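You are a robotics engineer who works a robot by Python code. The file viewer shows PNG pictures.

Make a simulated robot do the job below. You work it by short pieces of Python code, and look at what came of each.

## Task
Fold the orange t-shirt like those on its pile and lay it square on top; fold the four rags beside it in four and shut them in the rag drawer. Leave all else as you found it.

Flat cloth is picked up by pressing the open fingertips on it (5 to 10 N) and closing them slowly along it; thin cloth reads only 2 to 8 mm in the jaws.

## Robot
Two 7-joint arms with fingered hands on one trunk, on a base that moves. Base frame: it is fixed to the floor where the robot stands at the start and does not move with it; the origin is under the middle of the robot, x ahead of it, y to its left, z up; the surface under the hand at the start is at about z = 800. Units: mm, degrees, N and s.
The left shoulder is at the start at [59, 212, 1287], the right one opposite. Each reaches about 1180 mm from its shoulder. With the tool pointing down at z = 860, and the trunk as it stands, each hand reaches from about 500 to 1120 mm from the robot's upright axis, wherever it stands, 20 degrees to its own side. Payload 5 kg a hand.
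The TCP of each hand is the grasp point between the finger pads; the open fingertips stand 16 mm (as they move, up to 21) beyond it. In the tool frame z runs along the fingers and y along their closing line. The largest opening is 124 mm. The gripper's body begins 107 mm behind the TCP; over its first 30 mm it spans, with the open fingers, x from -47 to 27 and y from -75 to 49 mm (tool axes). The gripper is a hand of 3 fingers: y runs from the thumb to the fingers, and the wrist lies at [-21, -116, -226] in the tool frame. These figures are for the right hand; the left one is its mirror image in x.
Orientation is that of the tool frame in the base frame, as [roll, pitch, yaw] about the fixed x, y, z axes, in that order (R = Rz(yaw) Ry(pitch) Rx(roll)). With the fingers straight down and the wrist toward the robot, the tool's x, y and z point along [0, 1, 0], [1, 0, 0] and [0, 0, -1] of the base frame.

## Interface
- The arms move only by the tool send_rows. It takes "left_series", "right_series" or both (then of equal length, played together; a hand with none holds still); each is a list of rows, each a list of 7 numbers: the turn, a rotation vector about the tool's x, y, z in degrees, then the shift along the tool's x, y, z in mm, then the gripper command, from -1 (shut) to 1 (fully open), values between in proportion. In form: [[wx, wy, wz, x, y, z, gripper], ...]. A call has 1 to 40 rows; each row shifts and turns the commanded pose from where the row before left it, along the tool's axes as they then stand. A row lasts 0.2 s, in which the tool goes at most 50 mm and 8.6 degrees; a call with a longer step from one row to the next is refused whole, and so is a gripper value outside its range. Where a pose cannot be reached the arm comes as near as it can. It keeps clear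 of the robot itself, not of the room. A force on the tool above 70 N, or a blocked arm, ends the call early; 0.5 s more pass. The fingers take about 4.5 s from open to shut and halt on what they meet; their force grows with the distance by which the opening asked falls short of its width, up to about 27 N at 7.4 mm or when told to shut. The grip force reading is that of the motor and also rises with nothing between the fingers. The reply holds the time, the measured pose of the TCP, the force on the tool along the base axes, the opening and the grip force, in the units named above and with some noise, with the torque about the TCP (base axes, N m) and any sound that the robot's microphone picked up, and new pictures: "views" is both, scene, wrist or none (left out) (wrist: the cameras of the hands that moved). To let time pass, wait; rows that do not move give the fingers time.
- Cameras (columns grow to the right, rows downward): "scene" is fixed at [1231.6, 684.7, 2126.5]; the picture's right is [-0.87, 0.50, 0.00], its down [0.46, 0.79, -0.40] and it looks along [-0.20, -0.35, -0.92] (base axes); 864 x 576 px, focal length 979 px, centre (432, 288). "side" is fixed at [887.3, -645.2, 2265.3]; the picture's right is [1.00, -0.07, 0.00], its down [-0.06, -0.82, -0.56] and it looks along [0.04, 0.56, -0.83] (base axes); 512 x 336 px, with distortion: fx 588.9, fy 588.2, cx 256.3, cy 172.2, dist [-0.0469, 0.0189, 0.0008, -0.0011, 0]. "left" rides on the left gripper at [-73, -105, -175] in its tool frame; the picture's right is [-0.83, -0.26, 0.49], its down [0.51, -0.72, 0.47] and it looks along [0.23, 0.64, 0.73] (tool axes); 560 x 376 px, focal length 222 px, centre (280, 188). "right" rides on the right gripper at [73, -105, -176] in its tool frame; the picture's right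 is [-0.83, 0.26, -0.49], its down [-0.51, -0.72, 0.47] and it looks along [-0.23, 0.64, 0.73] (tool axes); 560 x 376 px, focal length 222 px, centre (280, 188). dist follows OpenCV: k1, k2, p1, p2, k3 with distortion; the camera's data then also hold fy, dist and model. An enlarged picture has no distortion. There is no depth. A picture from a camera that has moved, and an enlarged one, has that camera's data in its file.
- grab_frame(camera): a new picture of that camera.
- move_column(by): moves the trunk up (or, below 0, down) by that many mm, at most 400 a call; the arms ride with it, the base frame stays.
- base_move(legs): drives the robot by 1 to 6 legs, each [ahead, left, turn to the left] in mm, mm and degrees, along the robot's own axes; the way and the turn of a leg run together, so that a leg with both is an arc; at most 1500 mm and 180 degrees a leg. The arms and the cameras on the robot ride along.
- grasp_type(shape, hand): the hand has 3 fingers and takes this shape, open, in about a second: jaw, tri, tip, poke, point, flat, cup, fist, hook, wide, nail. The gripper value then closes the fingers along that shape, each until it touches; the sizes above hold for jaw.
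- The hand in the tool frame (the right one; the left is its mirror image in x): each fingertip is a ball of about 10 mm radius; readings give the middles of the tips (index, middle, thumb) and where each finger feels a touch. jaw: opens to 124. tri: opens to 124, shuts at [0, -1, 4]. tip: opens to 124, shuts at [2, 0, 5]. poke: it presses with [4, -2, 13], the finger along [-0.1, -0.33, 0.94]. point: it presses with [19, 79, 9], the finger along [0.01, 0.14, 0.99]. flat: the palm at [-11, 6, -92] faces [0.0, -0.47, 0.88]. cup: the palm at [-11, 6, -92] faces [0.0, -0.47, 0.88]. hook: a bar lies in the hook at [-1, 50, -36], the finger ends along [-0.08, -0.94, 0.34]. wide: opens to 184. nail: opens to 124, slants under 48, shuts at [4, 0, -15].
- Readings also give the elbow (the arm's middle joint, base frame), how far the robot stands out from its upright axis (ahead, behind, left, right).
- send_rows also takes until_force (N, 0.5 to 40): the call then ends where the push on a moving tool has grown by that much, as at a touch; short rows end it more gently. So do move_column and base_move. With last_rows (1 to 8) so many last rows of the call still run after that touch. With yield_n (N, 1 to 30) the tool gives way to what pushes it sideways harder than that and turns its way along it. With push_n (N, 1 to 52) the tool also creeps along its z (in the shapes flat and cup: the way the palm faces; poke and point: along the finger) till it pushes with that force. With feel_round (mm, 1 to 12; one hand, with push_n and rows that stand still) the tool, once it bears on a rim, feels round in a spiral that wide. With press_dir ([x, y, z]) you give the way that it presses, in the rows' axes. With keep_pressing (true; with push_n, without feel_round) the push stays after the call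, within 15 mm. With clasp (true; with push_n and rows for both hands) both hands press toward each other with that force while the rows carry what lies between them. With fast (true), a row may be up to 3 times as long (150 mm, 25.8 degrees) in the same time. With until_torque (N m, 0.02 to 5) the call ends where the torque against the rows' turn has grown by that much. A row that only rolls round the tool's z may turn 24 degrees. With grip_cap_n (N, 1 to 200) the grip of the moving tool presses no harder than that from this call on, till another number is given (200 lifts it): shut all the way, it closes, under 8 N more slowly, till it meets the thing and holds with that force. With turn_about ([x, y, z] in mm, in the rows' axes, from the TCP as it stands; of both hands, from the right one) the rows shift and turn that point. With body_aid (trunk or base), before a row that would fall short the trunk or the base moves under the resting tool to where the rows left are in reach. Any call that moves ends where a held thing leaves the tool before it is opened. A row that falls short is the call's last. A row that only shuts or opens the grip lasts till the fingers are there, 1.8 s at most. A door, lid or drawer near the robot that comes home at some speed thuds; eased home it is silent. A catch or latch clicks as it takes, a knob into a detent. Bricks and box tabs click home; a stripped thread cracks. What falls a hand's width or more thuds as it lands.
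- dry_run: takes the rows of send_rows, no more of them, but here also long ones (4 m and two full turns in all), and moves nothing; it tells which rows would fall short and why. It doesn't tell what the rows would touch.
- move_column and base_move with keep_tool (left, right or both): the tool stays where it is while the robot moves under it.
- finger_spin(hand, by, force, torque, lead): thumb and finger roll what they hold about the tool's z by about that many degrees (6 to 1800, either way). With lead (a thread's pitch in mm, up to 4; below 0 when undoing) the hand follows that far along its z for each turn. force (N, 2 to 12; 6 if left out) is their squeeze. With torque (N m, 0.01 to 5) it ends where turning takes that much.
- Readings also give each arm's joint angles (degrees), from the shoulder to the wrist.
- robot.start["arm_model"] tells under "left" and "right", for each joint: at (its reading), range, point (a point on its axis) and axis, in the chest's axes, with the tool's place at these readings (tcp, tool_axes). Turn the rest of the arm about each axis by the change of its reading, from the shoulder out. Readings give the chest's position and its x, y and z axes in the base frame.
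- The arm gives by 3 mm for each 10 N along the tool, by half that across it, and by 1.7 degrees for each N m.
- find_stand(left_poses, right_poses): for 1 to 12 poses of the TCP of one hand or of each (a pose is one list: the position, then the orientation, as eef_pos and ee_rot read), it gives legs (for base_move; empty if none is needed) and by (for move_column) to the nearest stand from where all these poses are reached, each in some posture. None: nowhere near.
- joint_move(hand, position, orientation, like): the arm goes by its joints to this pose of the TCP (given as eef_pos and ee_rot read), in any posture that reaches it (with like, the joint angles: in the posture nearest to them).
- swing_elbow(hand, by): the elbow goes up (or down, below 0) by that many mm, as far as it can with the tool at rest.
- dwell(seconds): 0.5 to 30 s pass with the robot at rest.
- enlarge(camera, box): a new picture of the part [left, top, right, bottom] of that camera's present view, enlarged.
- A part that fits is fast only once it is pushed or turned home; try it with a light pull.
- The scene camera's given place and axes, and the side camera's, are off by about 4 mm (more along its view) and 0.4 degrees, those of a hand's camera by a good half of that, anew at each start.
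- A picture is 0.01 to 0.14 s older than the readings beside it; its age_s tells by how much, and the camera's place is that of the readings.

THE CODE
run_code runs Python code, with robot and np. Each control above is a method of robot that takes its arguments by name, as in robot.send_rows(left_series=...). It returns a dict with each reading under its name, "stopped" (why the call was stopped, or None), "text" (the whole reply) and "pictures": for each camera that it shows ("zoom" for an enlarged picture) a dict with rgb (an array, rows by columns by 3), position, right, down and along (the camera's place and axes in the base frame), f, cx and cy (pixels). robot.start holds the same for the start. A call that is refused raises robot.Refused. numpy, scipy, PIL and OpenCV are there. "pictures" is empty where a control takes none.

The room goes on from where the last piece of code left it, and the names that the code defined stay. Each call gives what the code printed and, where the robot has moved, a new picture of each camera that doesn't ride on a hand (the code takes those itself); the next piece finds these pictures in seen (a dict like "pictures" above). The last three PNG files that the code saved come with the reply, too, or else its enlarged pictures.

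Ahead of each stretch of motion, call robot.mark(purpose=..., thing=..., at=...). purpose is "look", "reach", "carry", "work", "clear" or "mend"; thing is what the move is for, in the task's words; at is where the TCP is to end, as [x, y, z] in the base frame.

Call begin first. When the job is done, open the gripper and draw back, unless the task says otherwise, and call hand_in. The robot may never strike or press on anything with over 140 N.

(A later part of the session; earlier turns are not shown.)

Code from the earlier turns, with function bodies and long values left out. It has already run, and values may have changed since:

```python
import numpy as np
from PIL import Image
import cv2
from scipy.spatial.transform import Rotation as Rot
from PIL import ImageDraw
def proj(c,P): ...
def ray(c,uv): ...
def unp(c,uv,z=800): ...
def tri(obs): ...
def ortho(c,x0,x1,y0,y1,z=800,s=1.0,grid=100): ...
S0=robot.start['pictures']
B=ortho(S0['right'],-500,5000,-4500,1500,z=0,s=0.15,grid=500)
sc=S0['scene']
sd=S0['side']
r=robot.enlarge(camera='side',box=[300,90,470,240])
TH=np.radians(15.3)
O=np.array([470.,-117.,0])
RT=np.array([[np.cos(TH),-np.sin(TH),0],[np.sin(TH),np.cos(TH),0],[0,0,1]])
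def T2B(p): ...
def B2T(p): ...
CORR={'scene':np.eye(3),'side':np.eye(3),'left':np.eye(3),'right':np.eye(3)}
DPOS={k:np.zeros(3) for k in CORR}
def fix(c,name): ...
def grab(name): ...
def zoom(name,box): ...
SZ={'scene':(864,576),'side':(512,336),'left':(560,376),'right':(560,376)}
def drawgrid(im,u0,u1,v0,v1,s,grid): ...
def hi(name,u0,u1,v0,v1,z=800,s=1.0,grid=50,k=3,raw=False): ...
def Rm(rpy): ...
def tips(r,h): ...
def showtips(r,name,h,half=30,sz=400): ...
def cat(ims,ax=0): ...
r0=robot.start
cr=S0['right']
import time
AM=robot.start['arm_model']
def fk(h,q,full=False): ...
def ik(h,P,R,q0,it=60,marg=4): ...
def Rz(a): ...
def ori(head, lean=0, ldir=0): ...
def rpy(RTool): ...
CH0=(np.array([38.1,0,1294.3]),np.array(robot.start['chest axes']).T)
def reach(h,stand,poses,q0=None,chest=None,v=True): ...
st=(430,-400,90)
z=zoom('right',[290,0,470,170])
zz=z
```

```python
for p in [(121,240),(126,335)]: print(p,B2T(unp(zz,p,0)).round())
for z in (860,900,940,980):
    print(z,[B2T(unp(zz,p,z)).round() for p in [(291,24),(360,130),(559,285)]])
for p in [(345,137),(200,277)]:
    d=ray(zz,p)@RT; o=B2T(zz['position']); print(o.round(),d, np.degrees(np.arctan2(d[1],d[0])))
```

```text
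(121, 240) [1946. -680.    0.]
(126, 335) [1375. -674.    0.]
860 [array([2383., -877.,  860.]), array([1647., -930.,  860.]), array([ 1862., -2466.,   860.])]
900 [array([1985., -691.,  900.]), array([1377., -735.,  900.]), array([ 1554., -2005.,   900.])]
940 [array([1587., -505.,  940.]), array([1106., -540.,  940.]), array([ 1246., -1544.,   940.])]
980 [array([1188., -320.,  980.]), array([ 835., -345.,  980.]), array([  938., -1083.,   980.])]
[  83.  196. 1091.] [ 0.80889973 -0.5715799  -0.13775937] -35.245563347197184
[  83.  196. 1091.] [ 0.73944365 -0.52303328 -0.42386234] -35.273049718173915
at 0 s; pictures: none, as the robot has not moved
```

```python
for st in [(450,-400,90),(450,-440,90)]:
    print(st)
    reach('left',st,[((245,30,815),ori(30)),((245,206,970),ori(30,20,90)),((245,380,830),ori(30,40,90)),((245,500,900),ori(90)),((245,660,815),ori(150)),((245,482,970),ori(150,20,-90)),((245,300,830),ori(150,45,-90))])
    reach('right',st,[((680,122,815),ori(150)),((680,206,890),ori(150,20,90)),((680,290,830),ori(150,40,90)),((680,450,900),ori(90)),((680,566,815),ori(30)),((680,482,890),ori(30,20,-90)),((680,400,830),ori(30,45,-90))])
L=[list(T2B(p))+list(rpy(R)) for p,R in [((245,30,815),ori(30)),((245,380,830),ori(30,40,90)),((245,660,815),ori(150))]]
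Rr=[list(T2B(p))+list(rpy(R)) for p,R in [((680,122,815),ori(150)),((680,290,830),ori(150,40,90)),((680,566,815),ori(30))]]
t=time.time();print(robot.find_stand(left_poses=L,right_poses=Rr)['text'],time.time()-t)
```

```text
(450, -400, 90)
left [245  30 815] err 0 0 [ 11.  17.   8. 134.  50. -97. -42.] elbow [  97. -398.  831.]
left [245 206 970] err 0 0 [  54.   31.  -13.  107.   73. -109.  -15.] elbow [ -0. -98. 950.]
left [245 380 830] err 0 0 [  77.   17.  -27.   43.   66. -105.  -39.] elbow [ 115.   52. 1045.]
left [245 500 900] err 0 0 [ 67.  23. -29.  81.  24. -78.  23.] elbow [ 71.  -8. 987.]
left [245 660 815] err 36 1 [ 95.  -4. -28.   6. -12. -65.  79.] elbow [ 291.  120. 1173.]
left [245 482 970] err 141 22 [102.  -9. -33.   6. -14. -82.  88.] elbow [ 328.  124. 1231.]
left [245 300 830] err 229 36 [ 69. -15. -67.   6. -44. -90. 166.] elbow [392.  -5. 983.]
right [680 122 815] err 0 0 [ 82.  72. -89. 122.  73. -35. -10.] elbow [1106. -188. 1194.]
right [680 206 890] err 0 0 [ 93.  61. -86. 103. 104. -59. -20.] elbow [1062.  -93. 1202.]
right [680 290 830] err 0 0 [ 92.  42. -88.  68. 117. -78. -31.] elbow [ 955.   13. 1156.]
right [680 450 900] err 0 0 [ 106.   46. -100.   91.   52.  -53.   61.] elbow [ 982.   11. 1239.]
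right [680 566 815] err 0 0 [ 98.  18. -95.  47.  48. -77. 100.] elbow [ 775.  107. 1166.]
right [680 482 890] err 0 0 [101.  36. -98.  88.  31. -85. 129.] elbow [ 913.   56. 1199.]
right [680 400 830] err 0 0 [  91.   40. -106.  101.   -0.  -92.  159.] elbow [ 946.   12. 1135.]
(450, -440, 90)
left [245  30 815] err 0 0 [ 16.  18.   5. 129.  50. -97. -42.] elbow [  90. -397.  830.]
left [245 206 970] err 0 0 [  58.   29.  -15.  100.   71. -109.  -18.] elbow [  15. -111.  961.]
left [245 380 830] err 0 0 [  89.   10.  -29.   16.   63. -100.  -51.] elbow [ 169.   64. 1128.]
left [245 500 900] err 0 0 [ 72.  21. -31.  73.  25. -74.  22.] elbow [  85.  -21. 1012.]
left [245 660 815] err 69 3 [ 96.  -4. -32.   6.  -8. -64.  79.] elbow [ 289.   81. 1176.]
left [245 482 970] err 119 18 [102.  -8. -36.   6. -10. -78.  88.] elbow [ 322.   86. 1231.]
left [245 300 830] err 214 33 [ 72. -14. -68.   6. -39. -86. 163.] elbow [ 387.  -28. 1000.]
right [680 122 815] err 0 0 [ 84.  69. -89. 117.  77. -36. -14.] elbow [1095. -204. 1188.]
right [680 206 890] err 0 0 [ 94.  57. -86.  97. 105. -61. -23.] elbow [1044. -108. 1198.]
right [680 290 830] err 0 0 [ 93.  37. -88.  58. 118. -81. -35.] elbow [ 918.   -0. 1154.]
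right [680 450 900] err 0 0 [ 108.   42. -103.   83.   57.  -49.   58.] elbow [ 956.   -6. 1250.]
right [680 566 815] err 0 0 [ 99.   9. -98.  28.  54. -71.  92.] elbow [ 701.   80. 1167.]
right [680 482 890] err 0 0 [ 105.   32. -104.   80.   36.  -80.  129.] elbow [ 886.   35. 1219.]
right [680 400 830] err 0 0 [  96.   37. -111.   95.    4.  -88.  161.] elbow [ 924.   -3. 1158.]
legs: [[975.0, -75.0, 0.0], [0.0, 0.0, 60.0]]
by: 0.0 0.24910449981689453
at 0 s; pictures: scene, side
```

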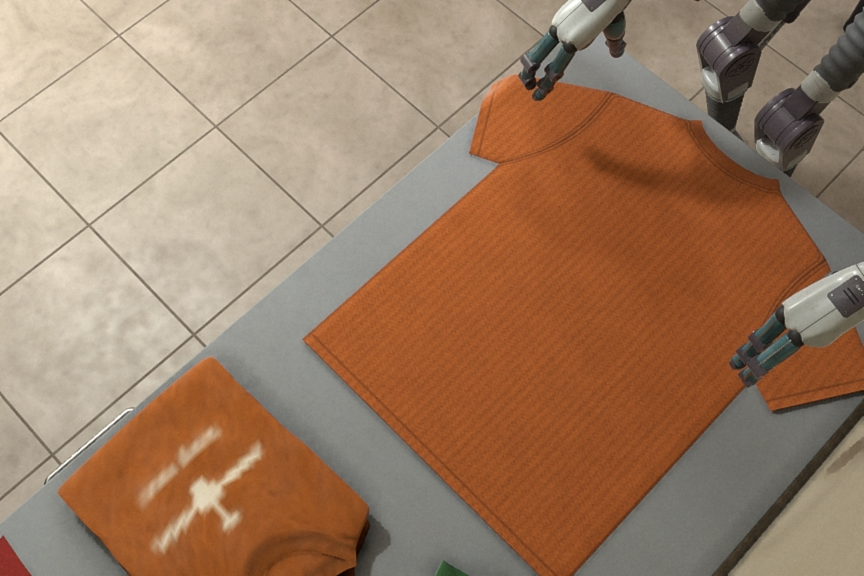

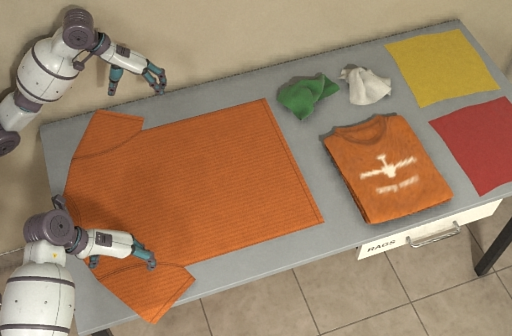

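```python
robot.mark(purpose='reach',thing='orange t-shirt',at=list(T2B((245,30,815)).round()))
def st_T(r):
    x,y,h=r['robot x, y, heading']; p=B2T([x,y,0]); return np.array([p[0],p[1],h-np.degrees(TH)])
def show(r):
    print('t=%.1f'%r['time'],'stopped:',r['stopped'],'stand',st_T(r).round(1),'chest z',r['chest position'][2])
    for h in('left','right'):
        if h+'_eef_pos' not in r: continue
        R=RT.T@Rm(r[h+'_ee_rot'])
        print(' ',h,B2T(r[h+'_eef_pos']).round(1),'head %.0f'%np.degrees(np.arctan2(R[1,1],R[0,1])),'z',R[:,2].round(2),'F',(np.array(r[h+'_wrist_force'])@RT).round(1),'open',r[h+'_opening'],'gf',r[h+'_grip_force'],'q',np.round(r[h+'_joint angles']).astype(int).tolist(),'el',B2T(r[h+'_elbow']).round())
t=time.time()
cur=robot.base_move(legs=[[68,-586,55]]); print(cur['text']); show(cur); print(time.time()-t)
```

```text
time: 5.8
left_eef_pos: [249.3, 353.3, 985.5]
left_ee_rot: [180.0, 0.2, 144.1]
left_wrist_force: [-0.1, -0.3, 0.1]
left_torque: [0.03, -0.01, 0.02]
left_opening: 123.6
left_grip_force: 0.0
left_shape: jaw
left_fingertips: [[-9.5, 71.1, 4.1], [15.9, 70.7, 5.2], [0.0, -71.5, 2.1]]
left_joint angles: [38.6, 30.6, 25.9, 112.0, 36.5, -101.1, -8.9]
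left_elbow: [55.1, -31.9, 906.8]
right_eef_pos: [654.5, 27.3, 914.6]
right_ee_rot: [179.9, 0.1, 143.3]
right_wrist_force: [-0.2, 0.0, 0.0]
right_torque: [-0.01, -0.03, -0.01]
right_opening: 123.6
right_grip_force: 0.0
right_shape: jaw
right_fingertips: [[9.3, 71.2, 3.8], [-16.4, 72.3, 5.2], [0.2, -71.7, 1.8]]
right_joint angles: [78.8, 31.2, -74.0, 123.6, 26.8, -97.7, 78.7]
right_elbow: [908.1, -388.1, 1057.1]
trunk travel left (down, up): [-477.0, 87.0]
robot x, y, heading: [316.0, -473.3, 53.7]
stands out: [720.0, 260.0, 620.0, 510.0]
chest position: [337.5, -437.7, 1294.5]
chest axes: [[0.5464, 0.7432, -0.3862], [-0.8058, 0.5922, -0.0005], [0.2284, 0.3115, 0.9224]]
cut short: leg 1
t=5.8 stopped: None stand [-242.6 -303.    38.4] chest z 1294.5
  left [-88.8 511.9 985.5] head 39 z [ 0. -0. -1.] F [-0.2 -0.3  0.1] open 123.6 gf 0.0 q [39, 31, 26, 112, 36, -101, -9] el [-378.  192.  907.]
  right [216.   90.5 914.6] head 38 z [ 0. -0. -1.] F [-0.2  0.1  0. ] open 123.6 gf 0.0 q [79, 31, -74, 124, 27, -98, 79] el [ 351. -377. 1057.]
1.604273796081543
at 6 s; pictures: scene, side
```

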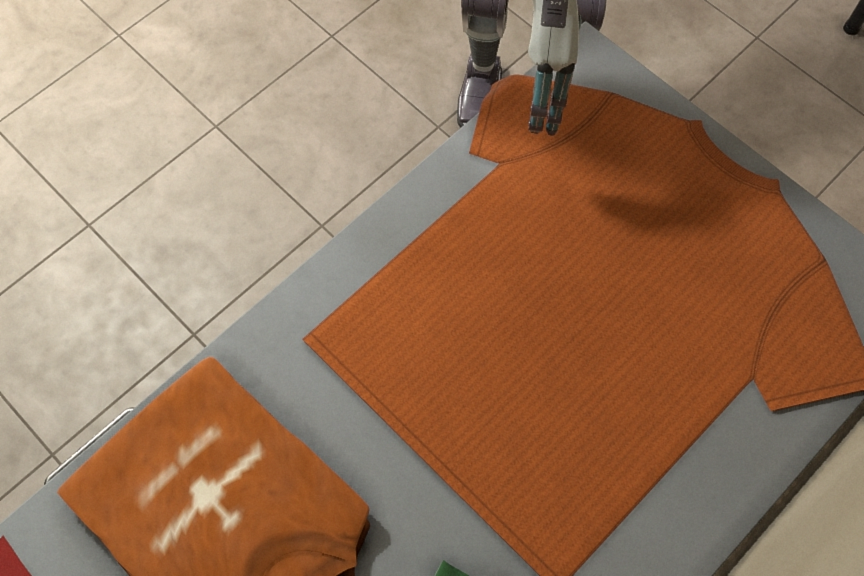

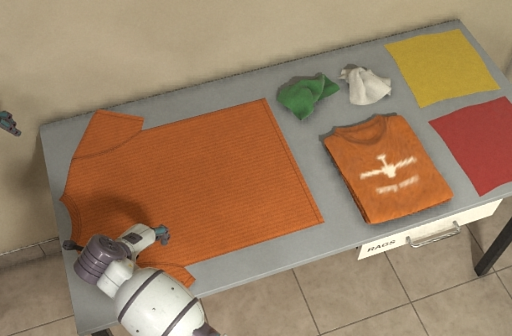

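```python
def leg_to(r,goal):
    s=st_T(r); th=(goal[2]-s[2]+180)%360-180
    d=Rz(-(s[2]+th/2))[:2,:2]@(np.array(goal[:2],float)-s[:2])
    k=1 if abs(th)<1e-3 else np.radians(th/2)/np.sin(np.radians(th/2))
    return [float(d[0]*k),float(d[1]*k),float(th)]
print({k:v for k,v in cur.items() if 'cut' in k})
lg=leg_to(cur,(450,-395,90)); print(lg)
cur=robot.base_move(legs=[lg]); print(cur['text'][-200:]); show(cur)
hi('scene',-50,900,-100,780,s=1.2,grid=50,k=2).save('a.png')
```

```text
{'cut short': 'leg 1'}
[226.19297374884093, -686.5167123802281, 51.599999999999994]
105.0]
stands out: [720.0, 260.0, 620.0, 510.0]
chest position: [986.3, -333.7, 1294.8]
chest axes: [[-0.2412, 0.8905, -0.3858], [-0.9652, -0.2614, 0.0001], [-0.1008, 0.3724, 0.9226]]
cut short: leg 1
t=12.1 stopped: None stand [ 438.8 -384.2   89.7] chest z 1294.8
  left [-97.5 241.  986.2] head 90 z [ 0.  0. -1.] F [-0.1 -0.3  0.1] open 123.6 gf 0.2 q [39, 31, 26, 112, 36, -101, -9] el [ -27. -183.  907.]
  right [422.2 217.1 914.8] head 90 z [ 0.  0. -1.] F [-0.1 -0.1  0. ] open 123.6 gf 0.0 q [79, 31, -74, 124, 27, -98, 79] el [ 872.   32. 1057.]
at 12 s; pictures: scene, side, a.png
```

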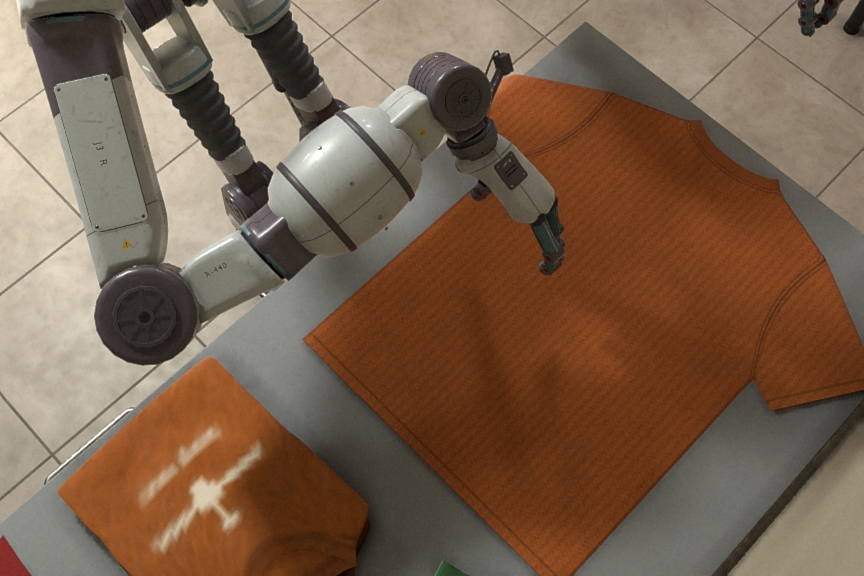

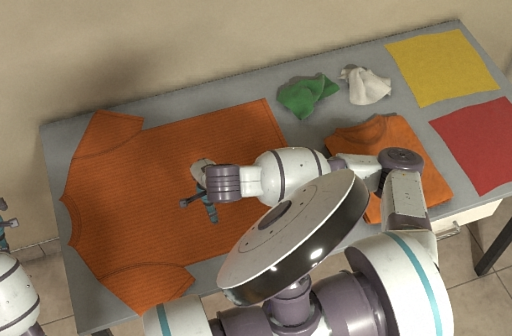

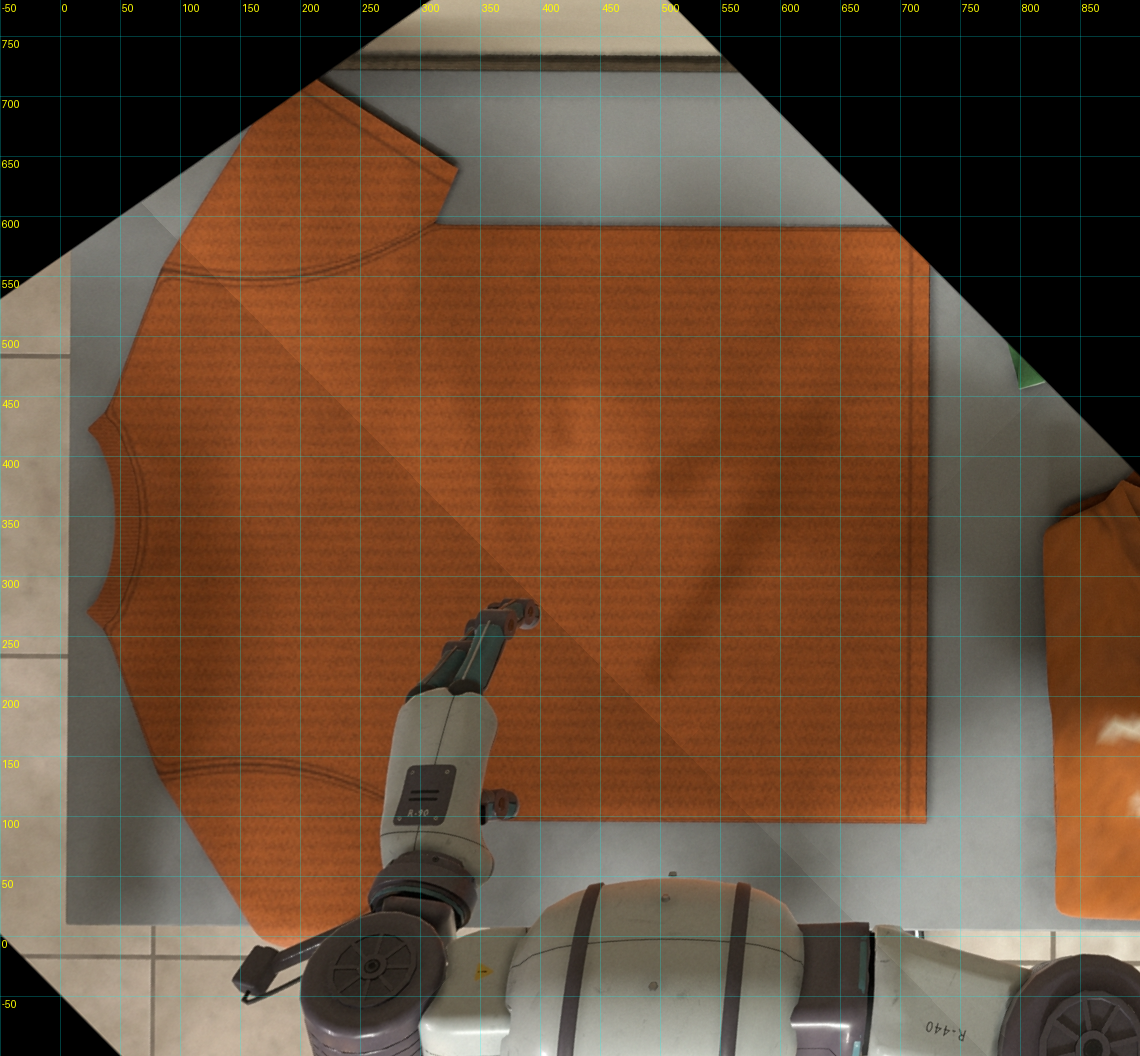

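```python
from scipy.interpolate import PchipInterpolator, CubicSpline
from scipy.spatial.transform import Slerp
HANDS=('left','right')
GR={'left':124.,'right':124.}   # last commanded opening
def pose(h,r=None):
    r=r or cur
    return B2T(r[h+'_eef_pos']), RT.T@Rm(r[h+'_ee_rot'])
def g_of(o): return float(np.clip(o/62.-1,-1,1))
def to_rows(p0,R0,seq):
    rows=[]
    for p,R,o in seq:
        w=np.degrees(Rot.from_matrix(R0.T@R).as_rotvec()); t=R0.T@(np.asarray(p,float)-p0)
        rows.append([float(x) for x in np.r_[w,t]]+[g_of(o)]); p0,R0=np.asarray(p,float),R
    return rows
def plan(W,v=40,w=7.5,ease=2,gs=5.5,starts=None,nmin=1):
    # W: {hand:[(pos,R or None,opening or None),...]} same count; v mm/row, w deg/row
    n=len(next(iter(W.values()))); D={}; K={}
    for h,wp in W.items():
        p0,R0=(starts or {}).get(h) or pose(h); P=[p0];Rs=[R0];Os=[GR[h]]
        for p,R,o in wp:
            P.append(P[-1] if p is None else np.array(p,float)); Rs.append(Rs[-1] if R is None else R); Os.append(Os[-1] if o is None else o)
        K[h]=(np.array(P),Rot.from_matrix(np.array(Rs)),np.array(Os,float))
    def cost(P,Rs,Os): return np.maximum.reduce([np.linalg.norm(np.diff(P,axis=0),axis=1)/v,np.degrees((Rs[:-1].inv()*Rs[1:]).magnitude())/w,np.abs(np.diff(Os))/gs])
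    seg=np.maximum(np.max([cost(*K[h]) for h in K],0),0.3); kn=np.r_[0,np.cumsum(seg)]
    ss=np.linspace(0,kn[-1],600); F={}
    for h,(P,Rs,Os) in K.items():
        F[h]=(PchipInterpolator(kn,P),Slerp(kn,Rs),lambda s,Os=Os:np.interp(s,kn,Os))
    c=np.max([cost(F[h][0](ss),F[h][1](ss),F[h][2](ss)) for h in F],0)+1e-9; cs=np.r_[0,np.cumsum(c)]
    N=max(nmin,int(np.ceil(cs[-1]+ease)))
    i=np.arange(N); sp=np.minimum(1,np.minimum(i+1,N-i)/(ease+1.)); 
    while cs[-1]/sp.sum()>1.0:
        N+=1; i=np.arange(N); sp=np.minimum(1,np.minimum(i+1,N-i)/(ease+1.))
    sN=np.interp(np.cumsum(sp)/sp.sum()*cs[-1],cs,ss); sN=np.minimum(sN,kn[-1])
    out={}
    for h in F:
        seq=list(zip(F[h][0](sN),F[h][1](sN).as_matrix(),F[h][2](sN)))
        out[h]=to_rows(K[h][0][0],K[h][1][0].as_matrix(),seq)
    return out
LOG=[]
def upd(r):
    global cur
    cur={**cur,**{k:v for k,v in r.items()}}; 
    if 'cut short' not in r: cur.pop('cut short',None)
    LOG.append({k:v for k,v in r.items() if k!='pictures'}); return r
STD=('time','eef_pos','ee_rot','wrist_force','torque','opening','grip_force','shape','fingertips','joint angles','elbow','trunk travel','robot x','stands out','chest')
def extra(r): return [l for l in r['text'].split('\n') if l.strip() and not any(l.startswith(p+s) for s in STD for p in('','left_','right_'))]
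def send(rows,q=False,**kw):
    n=len(next(iter(rows.values())))
    for i in range(0,n,40):
        r=upd(robot.send_rows(**{h+'_series':x[i:i+40] for h,x in rows.items()},**kw))
        for h,x in rows.items(): GR[h]=(x[i:i+40][-1][6]+1)*62
        e=extra(r)
        if e: print('  >>',e)
        if r['stopped']: break
    if not q: show(cur)
    return r
def dry(rows):
    t=robot.dry_run(**{h+'_series':x[:40] for h,x in rows.items()})['text']; print('dry(%d):'%len(next(iter(rows.values()))),t[:900]); return t
def go(W,q=False,kw={},**k): return send(plan(W,**k),q=q,**kw)
def dirv(a): return np.array([np.cos(np.radians(a)),np.sin(np.radians(a)),0])
def wrist(fn='w.png',hs=HANDS):
    ims=[]
    for h in hs:
        box=[130,150,430,352]
        ims.append(zoom(h,[130,130,430,332] )['rgb'])
    cat(ims,1).save(fn)
GL=np.array([185,18,0])+38*dirv(35); GRt=np.array([710,106,0])+38*dirv(160); print(GL,GRt)
W={'left':[((150,70,900),ori(45),70),((GL[0],GL[1],838),ori(35),56)],'right':[((640,130,880),ori(150),70),((GRt[0],GRt[1],838),ori(160),56)]}
rows=plan(W); dry(rows)
```

```text
[216.12777768  39.79590458   0.        ] [674.29168041 118.99676545   0.        ]
dry(15): every row is in reach
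left fingertips at the last pose, as now bent (base frame): [[720.0, 28.0, 833.0], [701.0, 44.0, 832.0], [622.0, -76.0, 835.0]]
right fingertips at the last pose, as now bent (base frame): [[1017.0, 173.0, 834.0], [1018.0, 198.0, 833.0], [1161.0, 170.0, 836.0]]
at 12 s; pictures: scene, side
```

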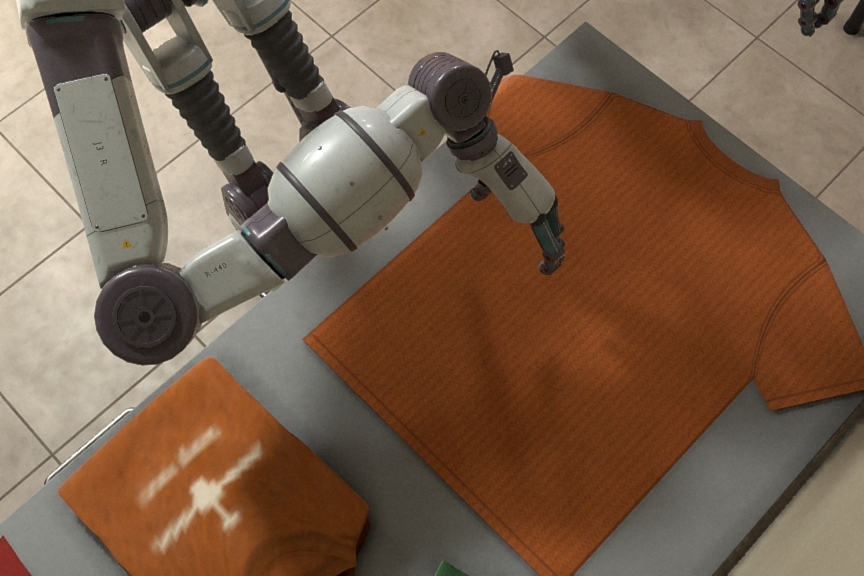

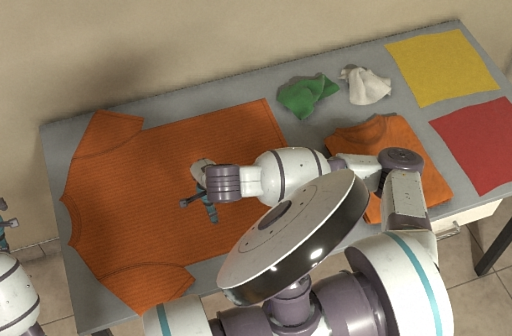

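```python
robot.mark(purpose='reach',thing='orange t-shirt',at=list(T2B((GL[0],GL[1],820)).round()))
r=send(rows)
for h in HANDS: print(h,cur[h+'_fingertips'],B2T(tips(cur,h)).round())
cat([cat([showtips(cur,'scene','left'),showtips(cur,'scene','right')],1)]).save('a.png')
cat([grab('left')['rgb'],grab('right')['rgb']],1).save('b.png')
```

```text
>> ["left joints allow a turn about the tool's z of: [210.0, -30.0]", "right joints allow a turn about the tool's z of: [160.0, -180.0]"]
t=15.6 stopped: None stand [ 438.8 -384.1   89.7] chest z 1294.8
  left [216.4  41.1 837.7] head 35 z [-0.  0. -1.] F [ 0.4 -0.1  0.2] open 55.7 gf 0.0 q [9, 25, 8, 137, 53, -91, -33] el [  23. -392.  858.]
  right [673.5 119.3 838.7] head 160 z [ 0. -0. -1.] F [-0.2 -0.   0. ] open 55.0 gf 0.1 q [78, 74, -81, 123, 84, -41, -28] el [1102. -186. 1194.]
left [[-8.5, 36.6, 5.0], [14.3, 38.2, 4.8], [0.1, -37.7, 2.8]] [[251.  55. 833.]
 [239.  75. 833.]
 [185.  20. 835.]]
right [[8.7, 37.3, 4.9], [-15.6, 37.4, 4.5], [0.3, -37.6, 3.2]] [[635. 124. 834.]
 [644. 147. 834.]
 [709. 106. 836.]]
at 16 s; pictures: scene, side, a.png, b.png
```

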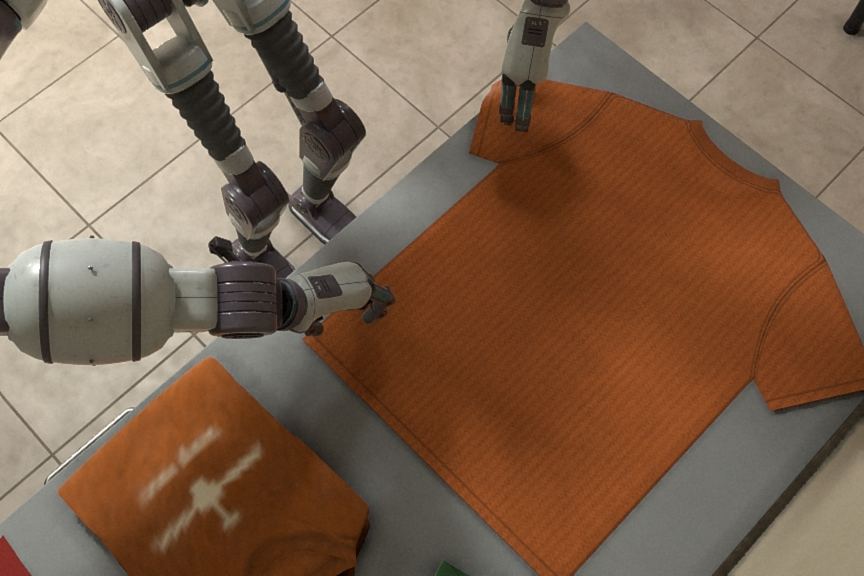

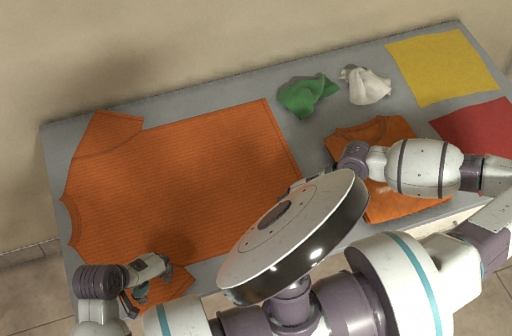

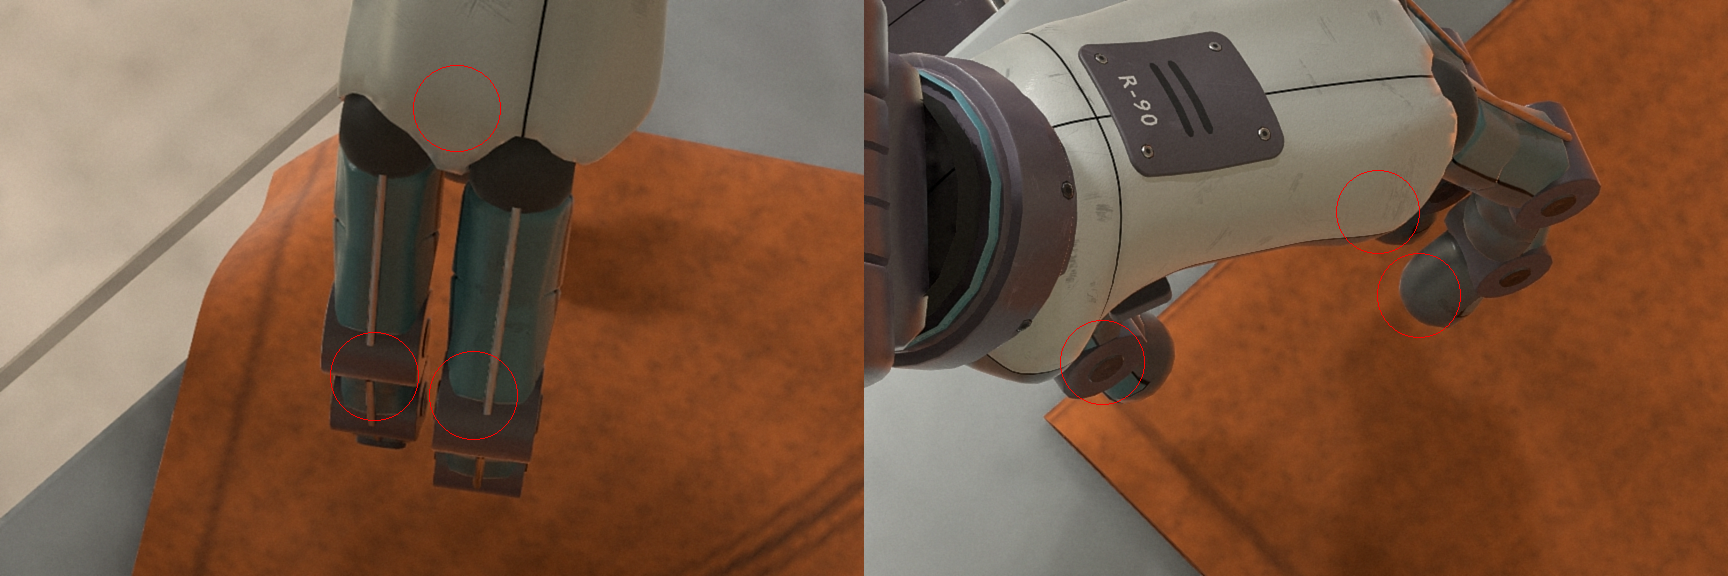

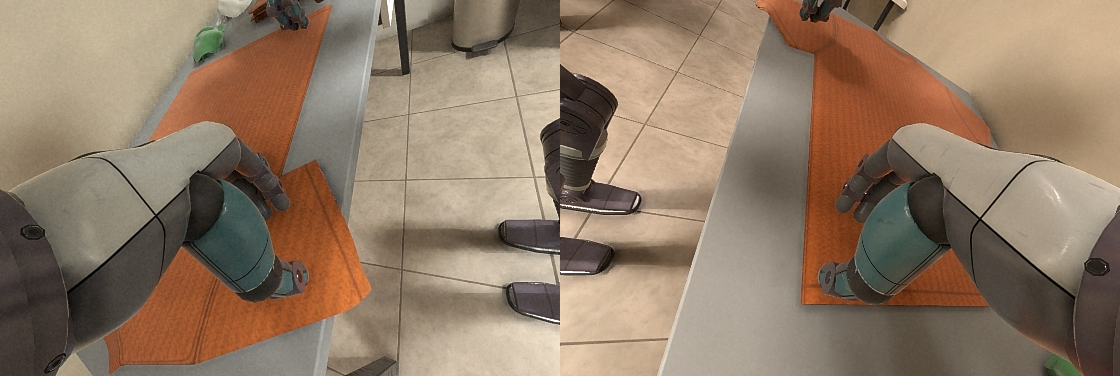

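```python
def tipmap(h,cam=None,half=130,z=803,s=2.5,k=2):
    p,_=pose(h); u0,u1,v0,v1=p[0]-half,p[0]+half,p[1]-half,p[1]+half
    im=hi(cam or h,u0,u1,v0,v1,z=z,s=s,grid=50,k=k); d=ImageDraw.Draw(im)
    for t in B2T(tips(cur,h)):
        x,y=(t[0]-u0)*s,(v1-t[1])*s; d.ellipse([x-10*s,y-10*s,x+10*s,y+10*s],outline=(255,255,255))
    return im
cat([tipmap('left'),tipmap('right')],1).save('a.png')
```

```text
at 16 s; pictures: a.png
```

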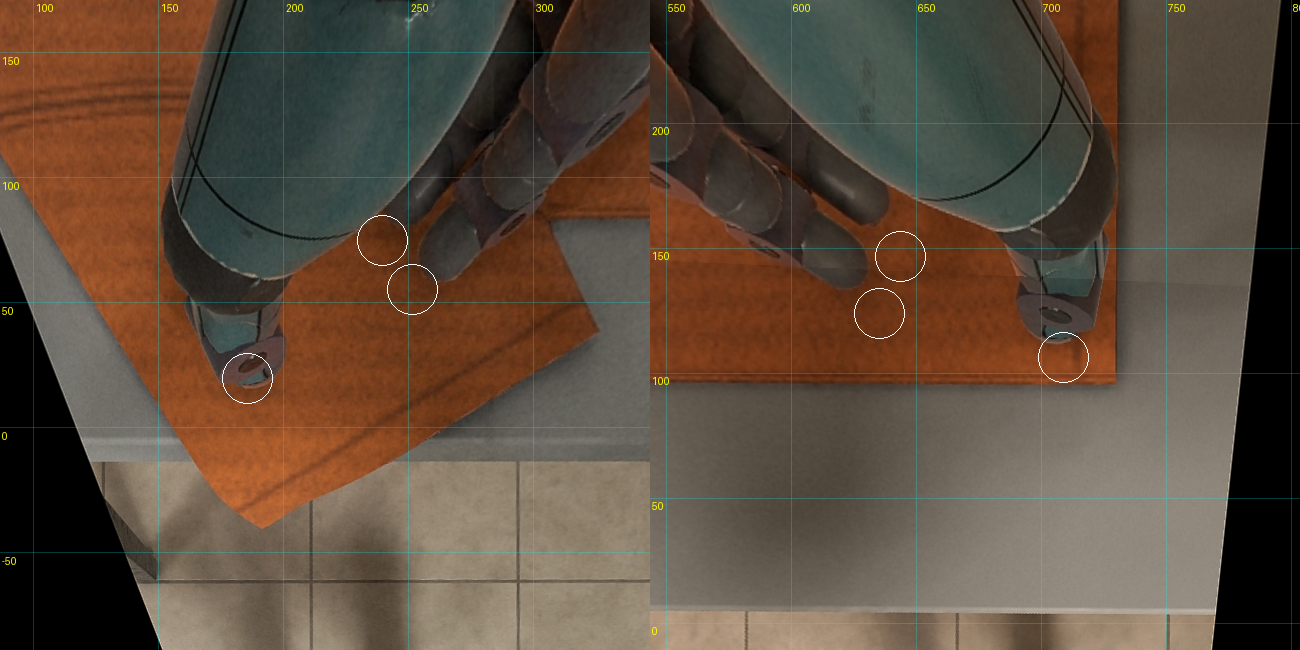

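```python
def orig(head): return ori(head,1.2,head+180)
def still(hs,n): return {h:[[0,0,0,0,0,0,g_of(GR[h])]]*n for h in hs}
go({'left':[((GL[0]-4,GL[1]-4,826),orig(35),56)],'right':[((GRt[0]+6,GRt[1],826),orig(160),56)]},ease=1)
r=send(still(HANDS,5),push_n=7)
for h in HANDS: print(h,cur[h+'_fingertips'],B2T(tips(cur,h)).round(1))
wrist()
```

```text
>> ["left joints allow a turn about the tool's z of: [210.0, -40.0]", "right joints allow a turn about the tool's z of: [160.0, -180.0]"]
t=16.4 stopped: None stand [ 438.8 -384.1   89.6] chest z 1294.8
  left [211.6  34.8 825.8] head 35 z [ 0.01  0.   -1.  ] F [-0.2 -0.3  0.1] open 55.9 gf 0.0 q [7, 25, 9, 136, 54, -89, -35] el [  24. -408.  861.]
  right [681.1 118.9 825.8] head 160 z [-0.02  0.01 -1.  ] F [0. 0. 0.] open 55.7 gf 0.1 q [76, 74, -82, 122, 86, -38, -31] el [1103. -193. 1192.]
  >> ['left_mean force: [-0.06, 0.1, 2.16]', 'right_mean force: [-0.13, 0.21, 2.5]', "left joints allow a turn about the tool's z of: [230.0, -40.0]", "right joints allow a turn about the tool's z of: [160.0, -180.0]"]
t=17.7 stopped: None stand [ 438.8 -384.1   89.7] chest z 1294.8
  left [211.7  34.7 817.7] head 35 z [ 0.01  0.01 -1.  ] F [-0.5  0.2 10.9] open 56.1 gf 0.0 q [6, 24, 8, 135, 54, -88, -36] el [  26. -414.  861.]
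  right [680.6 118.6 818.6] head 160 z [-0.02  0.01 -1.  ] F [-0.4  0.5  6.4] open 55.9 gf 0.1 q [76, 74, -82, 122, 85, -38, -31] el [1102. -190. 1189.]
left [[-7.9, 37.5, 5.5], [14.3, 38.2, 4.8], [-0.3, -38.7, 2.8]] [[247.1  49.7 812.8]
 [234.9  68.3 813.5]
 [180.3  12.2 814.3]]
right [[8.7, 37.3, 4.9], [-14.8, 37.8, 4.8], [0.6, -39.2, 2.7]] [[642.5 123.2 814.3]
 [650.  145.4 814.5]
 [717.2 104.7 815.2]]
at 18 s; pictures: scene, side, w.png
```

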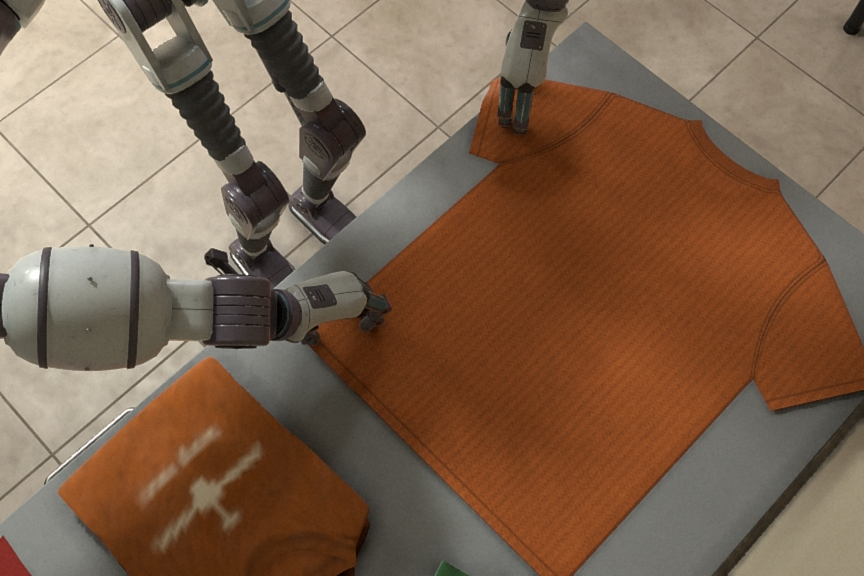

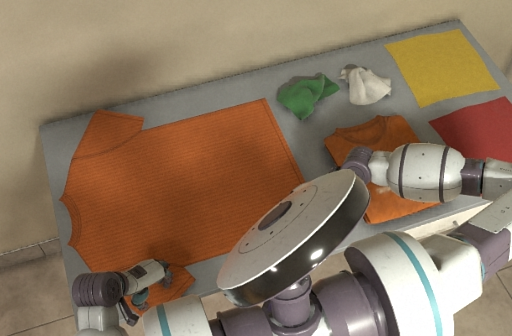

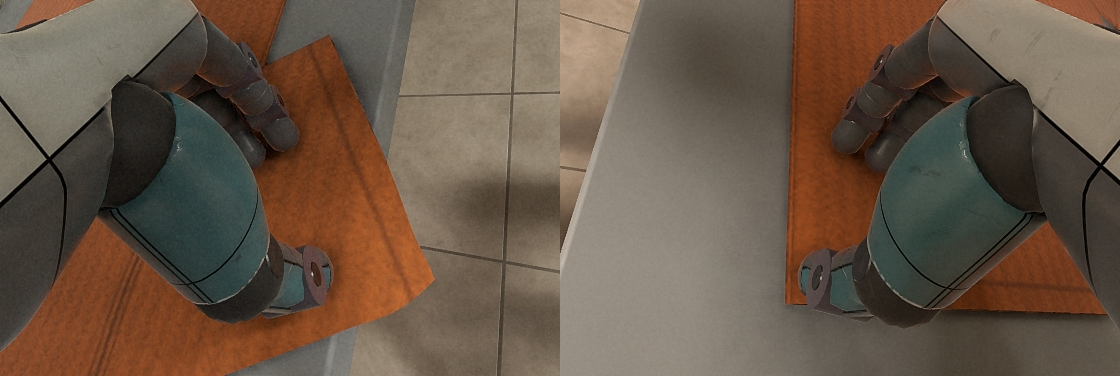

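```python
robot.mark(purpose='work',thing='orange t-shirt',at=list(T2B((250,360,830)).round()))
def close_rows(h,side,dx=0,n=None,tail=3,endo=4):
    # side=+1: fingers stay, thumb travels; -1: thumb stays; 0: both travel
    o0=GR[h]; n=n or int(np.ceil(o0/4.)); rows=[]; prev=o0
    for o in np.linspace(o0,0,n+1)[1:]:
        d=(max(prev,endo)-max(o,endo))/2; prev=o
        rows.append([0,0,0,dx/n,side*d,0,g_of(o)])
    return rows+[[0,0,0,0,0,0,-1]]*tail
r=send({'left':close_rows('left',1,dx=8),'right':close_rows('right',1)},push_n=7)
for h in HANDS: print(h,cur[h+'_fingertips'],B2T(tips(cur,h)).round(1))
wrist()
hi('scene',0,800,-80,400,s=1.5,k=3).save('a.png')
```

```text
>> ['left_mean force: [0.71, -0.07, 8.68]', 'right_mean force: [1.17, 0.5, 8.23]', "left joints allow a turn about the tool's z of: [230.0, -60.0]", "right joints allow a turn about the tool's z of: [160.0, -180.0]"]
t=21.7 stopped: None stand [ 438.8 -384.1   89.7] chest z 1294.5
  left [229.4  57.  816.5] head 35 z [ 0.02  0.01 -1.  ] F [ 1.1 -0.7  9.2] open 3.5 gf 27.0 q [10, 24, 5, 134, 52, -88, -35] el [  33. -387.  853.]
  right [656.4 128.  817.1] head 160 z [-0.02  0.01 -1.  ] F [0.7 1.1 7.3] open 3.5 gf 26.7 q [76, 71, -81, 121, 82, -38, -27] el [1093. -173. 1176.]
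left [[-8.3, 11.7, 4.6], [14.8, 8.0, 2.7], [0.4, -6.7, 0.4]] [[243.8  57.  812.2]
 [227.5  73.7 814. ]
 [223.7  53.5 815.9]]
right [[10.0, 9.6, 4.2], [-15.0, 6.0, 2.6], [0.3, -1.6, 0.0]] [[643.9 121.9 813.1]
 [655.9 144.2 814.7]
 [657.8 127.2 817.1]]
at 23 s; pictures: scene, side, w.png, a.png
```

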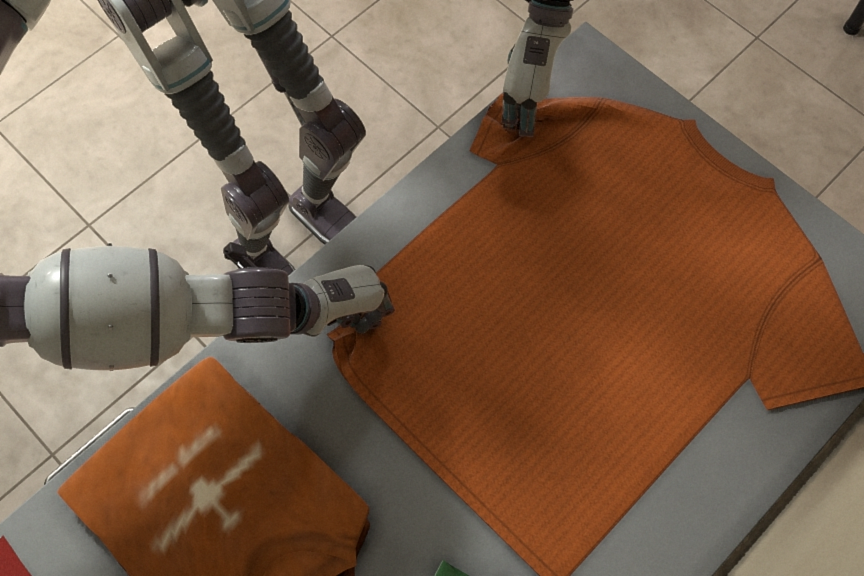

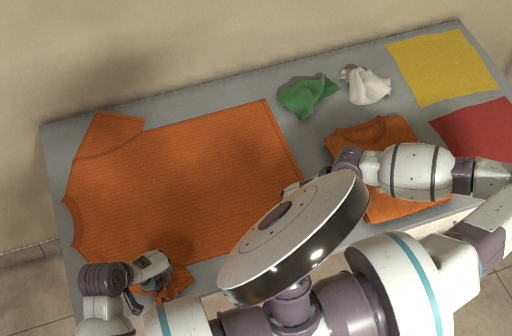

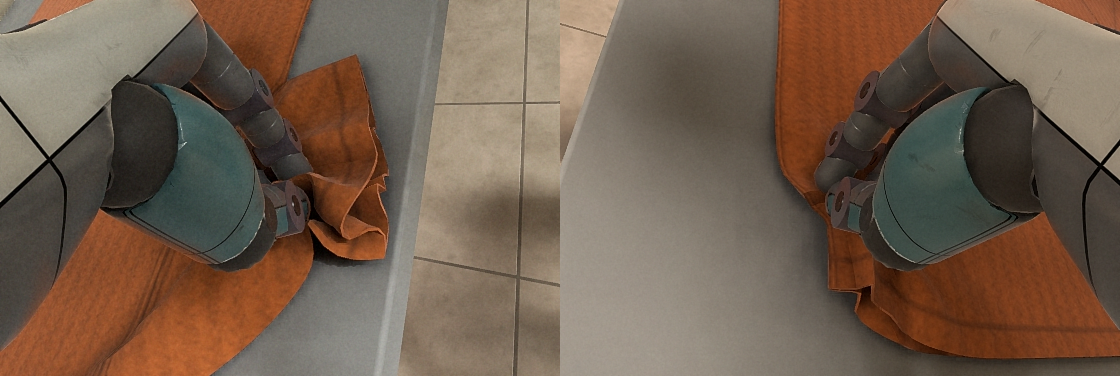

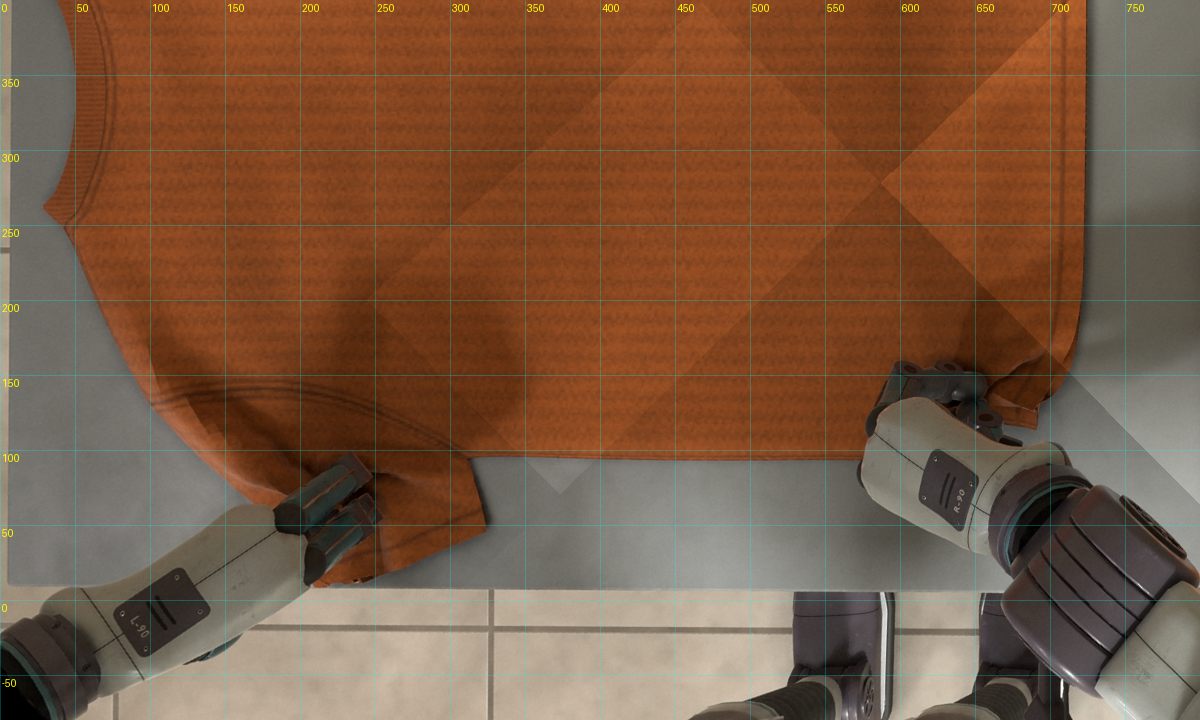

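```python
def arc(p0,p1,hgt,R0,R1,n=6,f0=0,f1=1):
    p0=np.array(p0,float);p1=np.array(p1,float); sl=Slerp([0,1],Rot.from_matrix(np.array([R0,R1]))); out=[]
    for f in np.linspace(f0,f1,n+1)[1:]:
        a=np.pi*f; s=0.5*(0.5*(1-np.cos(a))+f)*0+ (0.35*f+0.65*0.5*(1-np.cos(a)))
        p=p0+(p1-p0)*s; p[2]+=hgt*np.sin(a); out.append((p,sl(f).as_matrix(),None))
    return out
pL,RL=pose('left');pR,RR=pose('right')
stn=st_T(cur)
for lean in (45,55,65):
  for hl,hr in ((35,160),(10,175)):
    print(lean,hl,hr)
    reach('left',stn,[((229,200,930),ori(hl,lean/2,90)),((229,325,835),ori(hl,lean,90))],q0=cur['left_joint angles'])
    reach('right',stn,[((656,190,870),ori(hr,lean/2,90)),((656,250,835),ori(hr,lean,90))],q0=cur['right_joint angles'])
    dry(plan({'left':arc(pL,(229,325,835),110,RL,ori(hl,lean,90)),'right':arc(pR,(656,250,835),45,RR,ori(hr,lean,90))},v=25))
```

```text
45 35 160
left [229 200 930] err 0 0 [  48.   29.   -9.  109.   67. -111.  -13.] elbow [   5. -114.  919.]
left [229 325 835] err 0 0 [  67.   22.  -24.   62.   68. -111.  -23.] elbow [ 65.  12. 988.]
right [656 190 870] err 0 0 [ 86.  59. -79. 103. 107. -64. -30.] elbow [1044.  -82. 1167.]
right [656 250 835] err 0 0 [ 87.  43. -82.  72. 120. -84. -34.] elbow [ 953.    9. 1129.]
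dry(17): every row is in reach
left fingertips at the last pose, as now bent (base frame): [[619.0, 255.0, 829.0], [599.0, 266.0, 816.0], [601.0, 253.0, 832.0]]
right fingertips at the last pose, as now bent (base frame): [[1029.0, 287.0, 833.0], [1036.0, 307.0, 819.0], [1038.0, 297.0, 832.0]]
45 10 175
left [229 200 930] err 0 0 [  52.   32.  -15.  101.   83. -111.  -32.] elbow [-15. -92. 945.]
left [229 325 835] err 0 0 [  75.   23.  -40.   48.   89. -111.  -47.] elbow [  60.   47. 1036.]
right [656 190 870] err 0 0 [ 86.  56. -80.  97. 115. -71. -47.] elbow [1030.  -64. 1160.]
right [656 250 835] err 0 0 [ 87.  39. -83.  65. 126. -91. -50.] elbow [ 929.   25. 1121.]
dry(17): every row is in reach
left fingertips at the last pose, as now bent (base frame): [[618.0, 251.0, 833.0], [606.0, 268.0, 817.0], [600.0, 254.0, 831.0]]
right fingertips at the last pose, as now bent (base frame): [[1031.0, 286.0, 835.0], [1032.0, 305.0, 819.0], [1038.0, 297.0, 831.0]]
55 35 160
left [229 200 930] err 0 0 [  50.   31.  -13.  106.   71. -111.  -10.] elbow [  -9. -102.  935.]
left [229 325 835] err 0 0 [  74.   23.  -37.   51.   79. -111.  -22.] elbow [  62.   43. 1029.]
right [656 190 870] err 0 0 [ 86.  57. -80.  99. 110. -68. -30.] elbow [1035.  -70. 1163.]
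right [656 250 835] err 0 0 [ 87.  38. -83.  63. 124. -92. -33.] elbow [ 922.   30. 1119.]
dry(17): every row is in reach
left fingertips at the last pose, as now bent (base frame): [[619.0, 255.0, 830.0], [599.0, 264.0, 815.0], [601.0, 254.0, 833.0]]
right fingertips at the last pose, as now bent (base frame): [[1029.0, 287.0, 835.0], [1037.0, 304.0, 818.0], [1038.0, 297.0, 832.0]]
55 10 175
left [229 200 930] err 0 0 [  55.   33.  -19.   98.   87. -111.  -30.] elbow [-23. -81. 959.]
left [229 325 835] err 0 0 [  85.   22.  -64.   32.  109. -111.  -50.] elbow [  84.   85. 1086.]
right [656 190 870] err 0 0 [ 86.  54. -80.  94. 118. -75. -47.] elbow [1020.  -52. 1156.]
right [656 250 835] err 0 0 [  87.   35.  -84.   56.  130. -100.  -49.] elbow [ 896.   44. 1109.]
dry(17): every row is in reach
left fingertips at the last pose, as now bent (base frame): [[618.0, 251.0, 835.0], [607.0, 265.0, 815.0], [600.0, 254.0, 831.0]]
right fingertips at the last pose, as now bent (base frame): [[1031.0, 287.0, 837.0], [1033.0, 303.0, 818.0], [1038.0, 298.0, 831.0]]
65 35 160
left [229 200 930] err 0 0 [  53.   33.  -17.  103.   76. -111.   -7.] elbow [-20. -91. 950.]
left [229 325 835] err 0 0 [  83.   22.  -57.   36.   96. -111.  -24.] elbow [  81.   79. 1076.]
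right [656 190 870] err 0 0 [ 87.  55. -80.  96. 113. -72. -29.] elbow [1026.  -58. 1159.]
right [656 250 835] err 0 0 [  87.   33.  -85.   53.  128. -101.  -32.] elbow [ 887.   49. 1107.]
dry(17): every row is in reach
left fingertips at the last pose, as now bent (base frame): [[619.0, 255.0, 831.0], [600.0, 261.0, 814.0], [601.0, 254.0, 833.0]]
right fingertips at the last pose, as now bent (base frame): [[1028.0, 288.0, 836.0], [1037.0, 302.0, 817.0], [1038.0, 297.0, 832.0]]
65 10 175
left [229 200 930] err 0 0 [  57.   34.  -23.   94.   91. -111.  -28.] elbow [-29. -71. 972.]
left [229 325 835] err 10 2 [  95.   16. -120.   20.  160. -111.  -57.] elbow [ 130.  115. 1127.]
right [656 190 870] err 0 0 [ 86.  52. -81.  90. 120. -78. -46.] elbow [1010.  -41. 1151.]
right [656 250 835] err 0 0 [  86.   29.  -86.   45.  134. -108.  -47.] elbow [ 856.   60. 1095.]
dry(17): left hand would fall short: row 16, 17 (row 16: joint 6 at its end (1 is at the shoulder); short by 5.0 mm and 1.0 degrees; the last pose is in reach with the trunk moved by -50.0 mm; with body_aid the robot looks for a place from which the rows are in reach)
left fingertips at the last pose, as now bent (base frame): [[617.0, 252.0, 836.0], [608.0, 263.0, 814.0], [600.0, 254.0, 831.0]]
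right fingertips at the last pose, as now bent (base frame): [[1031.0, 288.0, 838.0], [1033.0, 301.0, 817.0], [1038.0, 297.0, 832.0]]
at 26 s; pictures: scene, side
```

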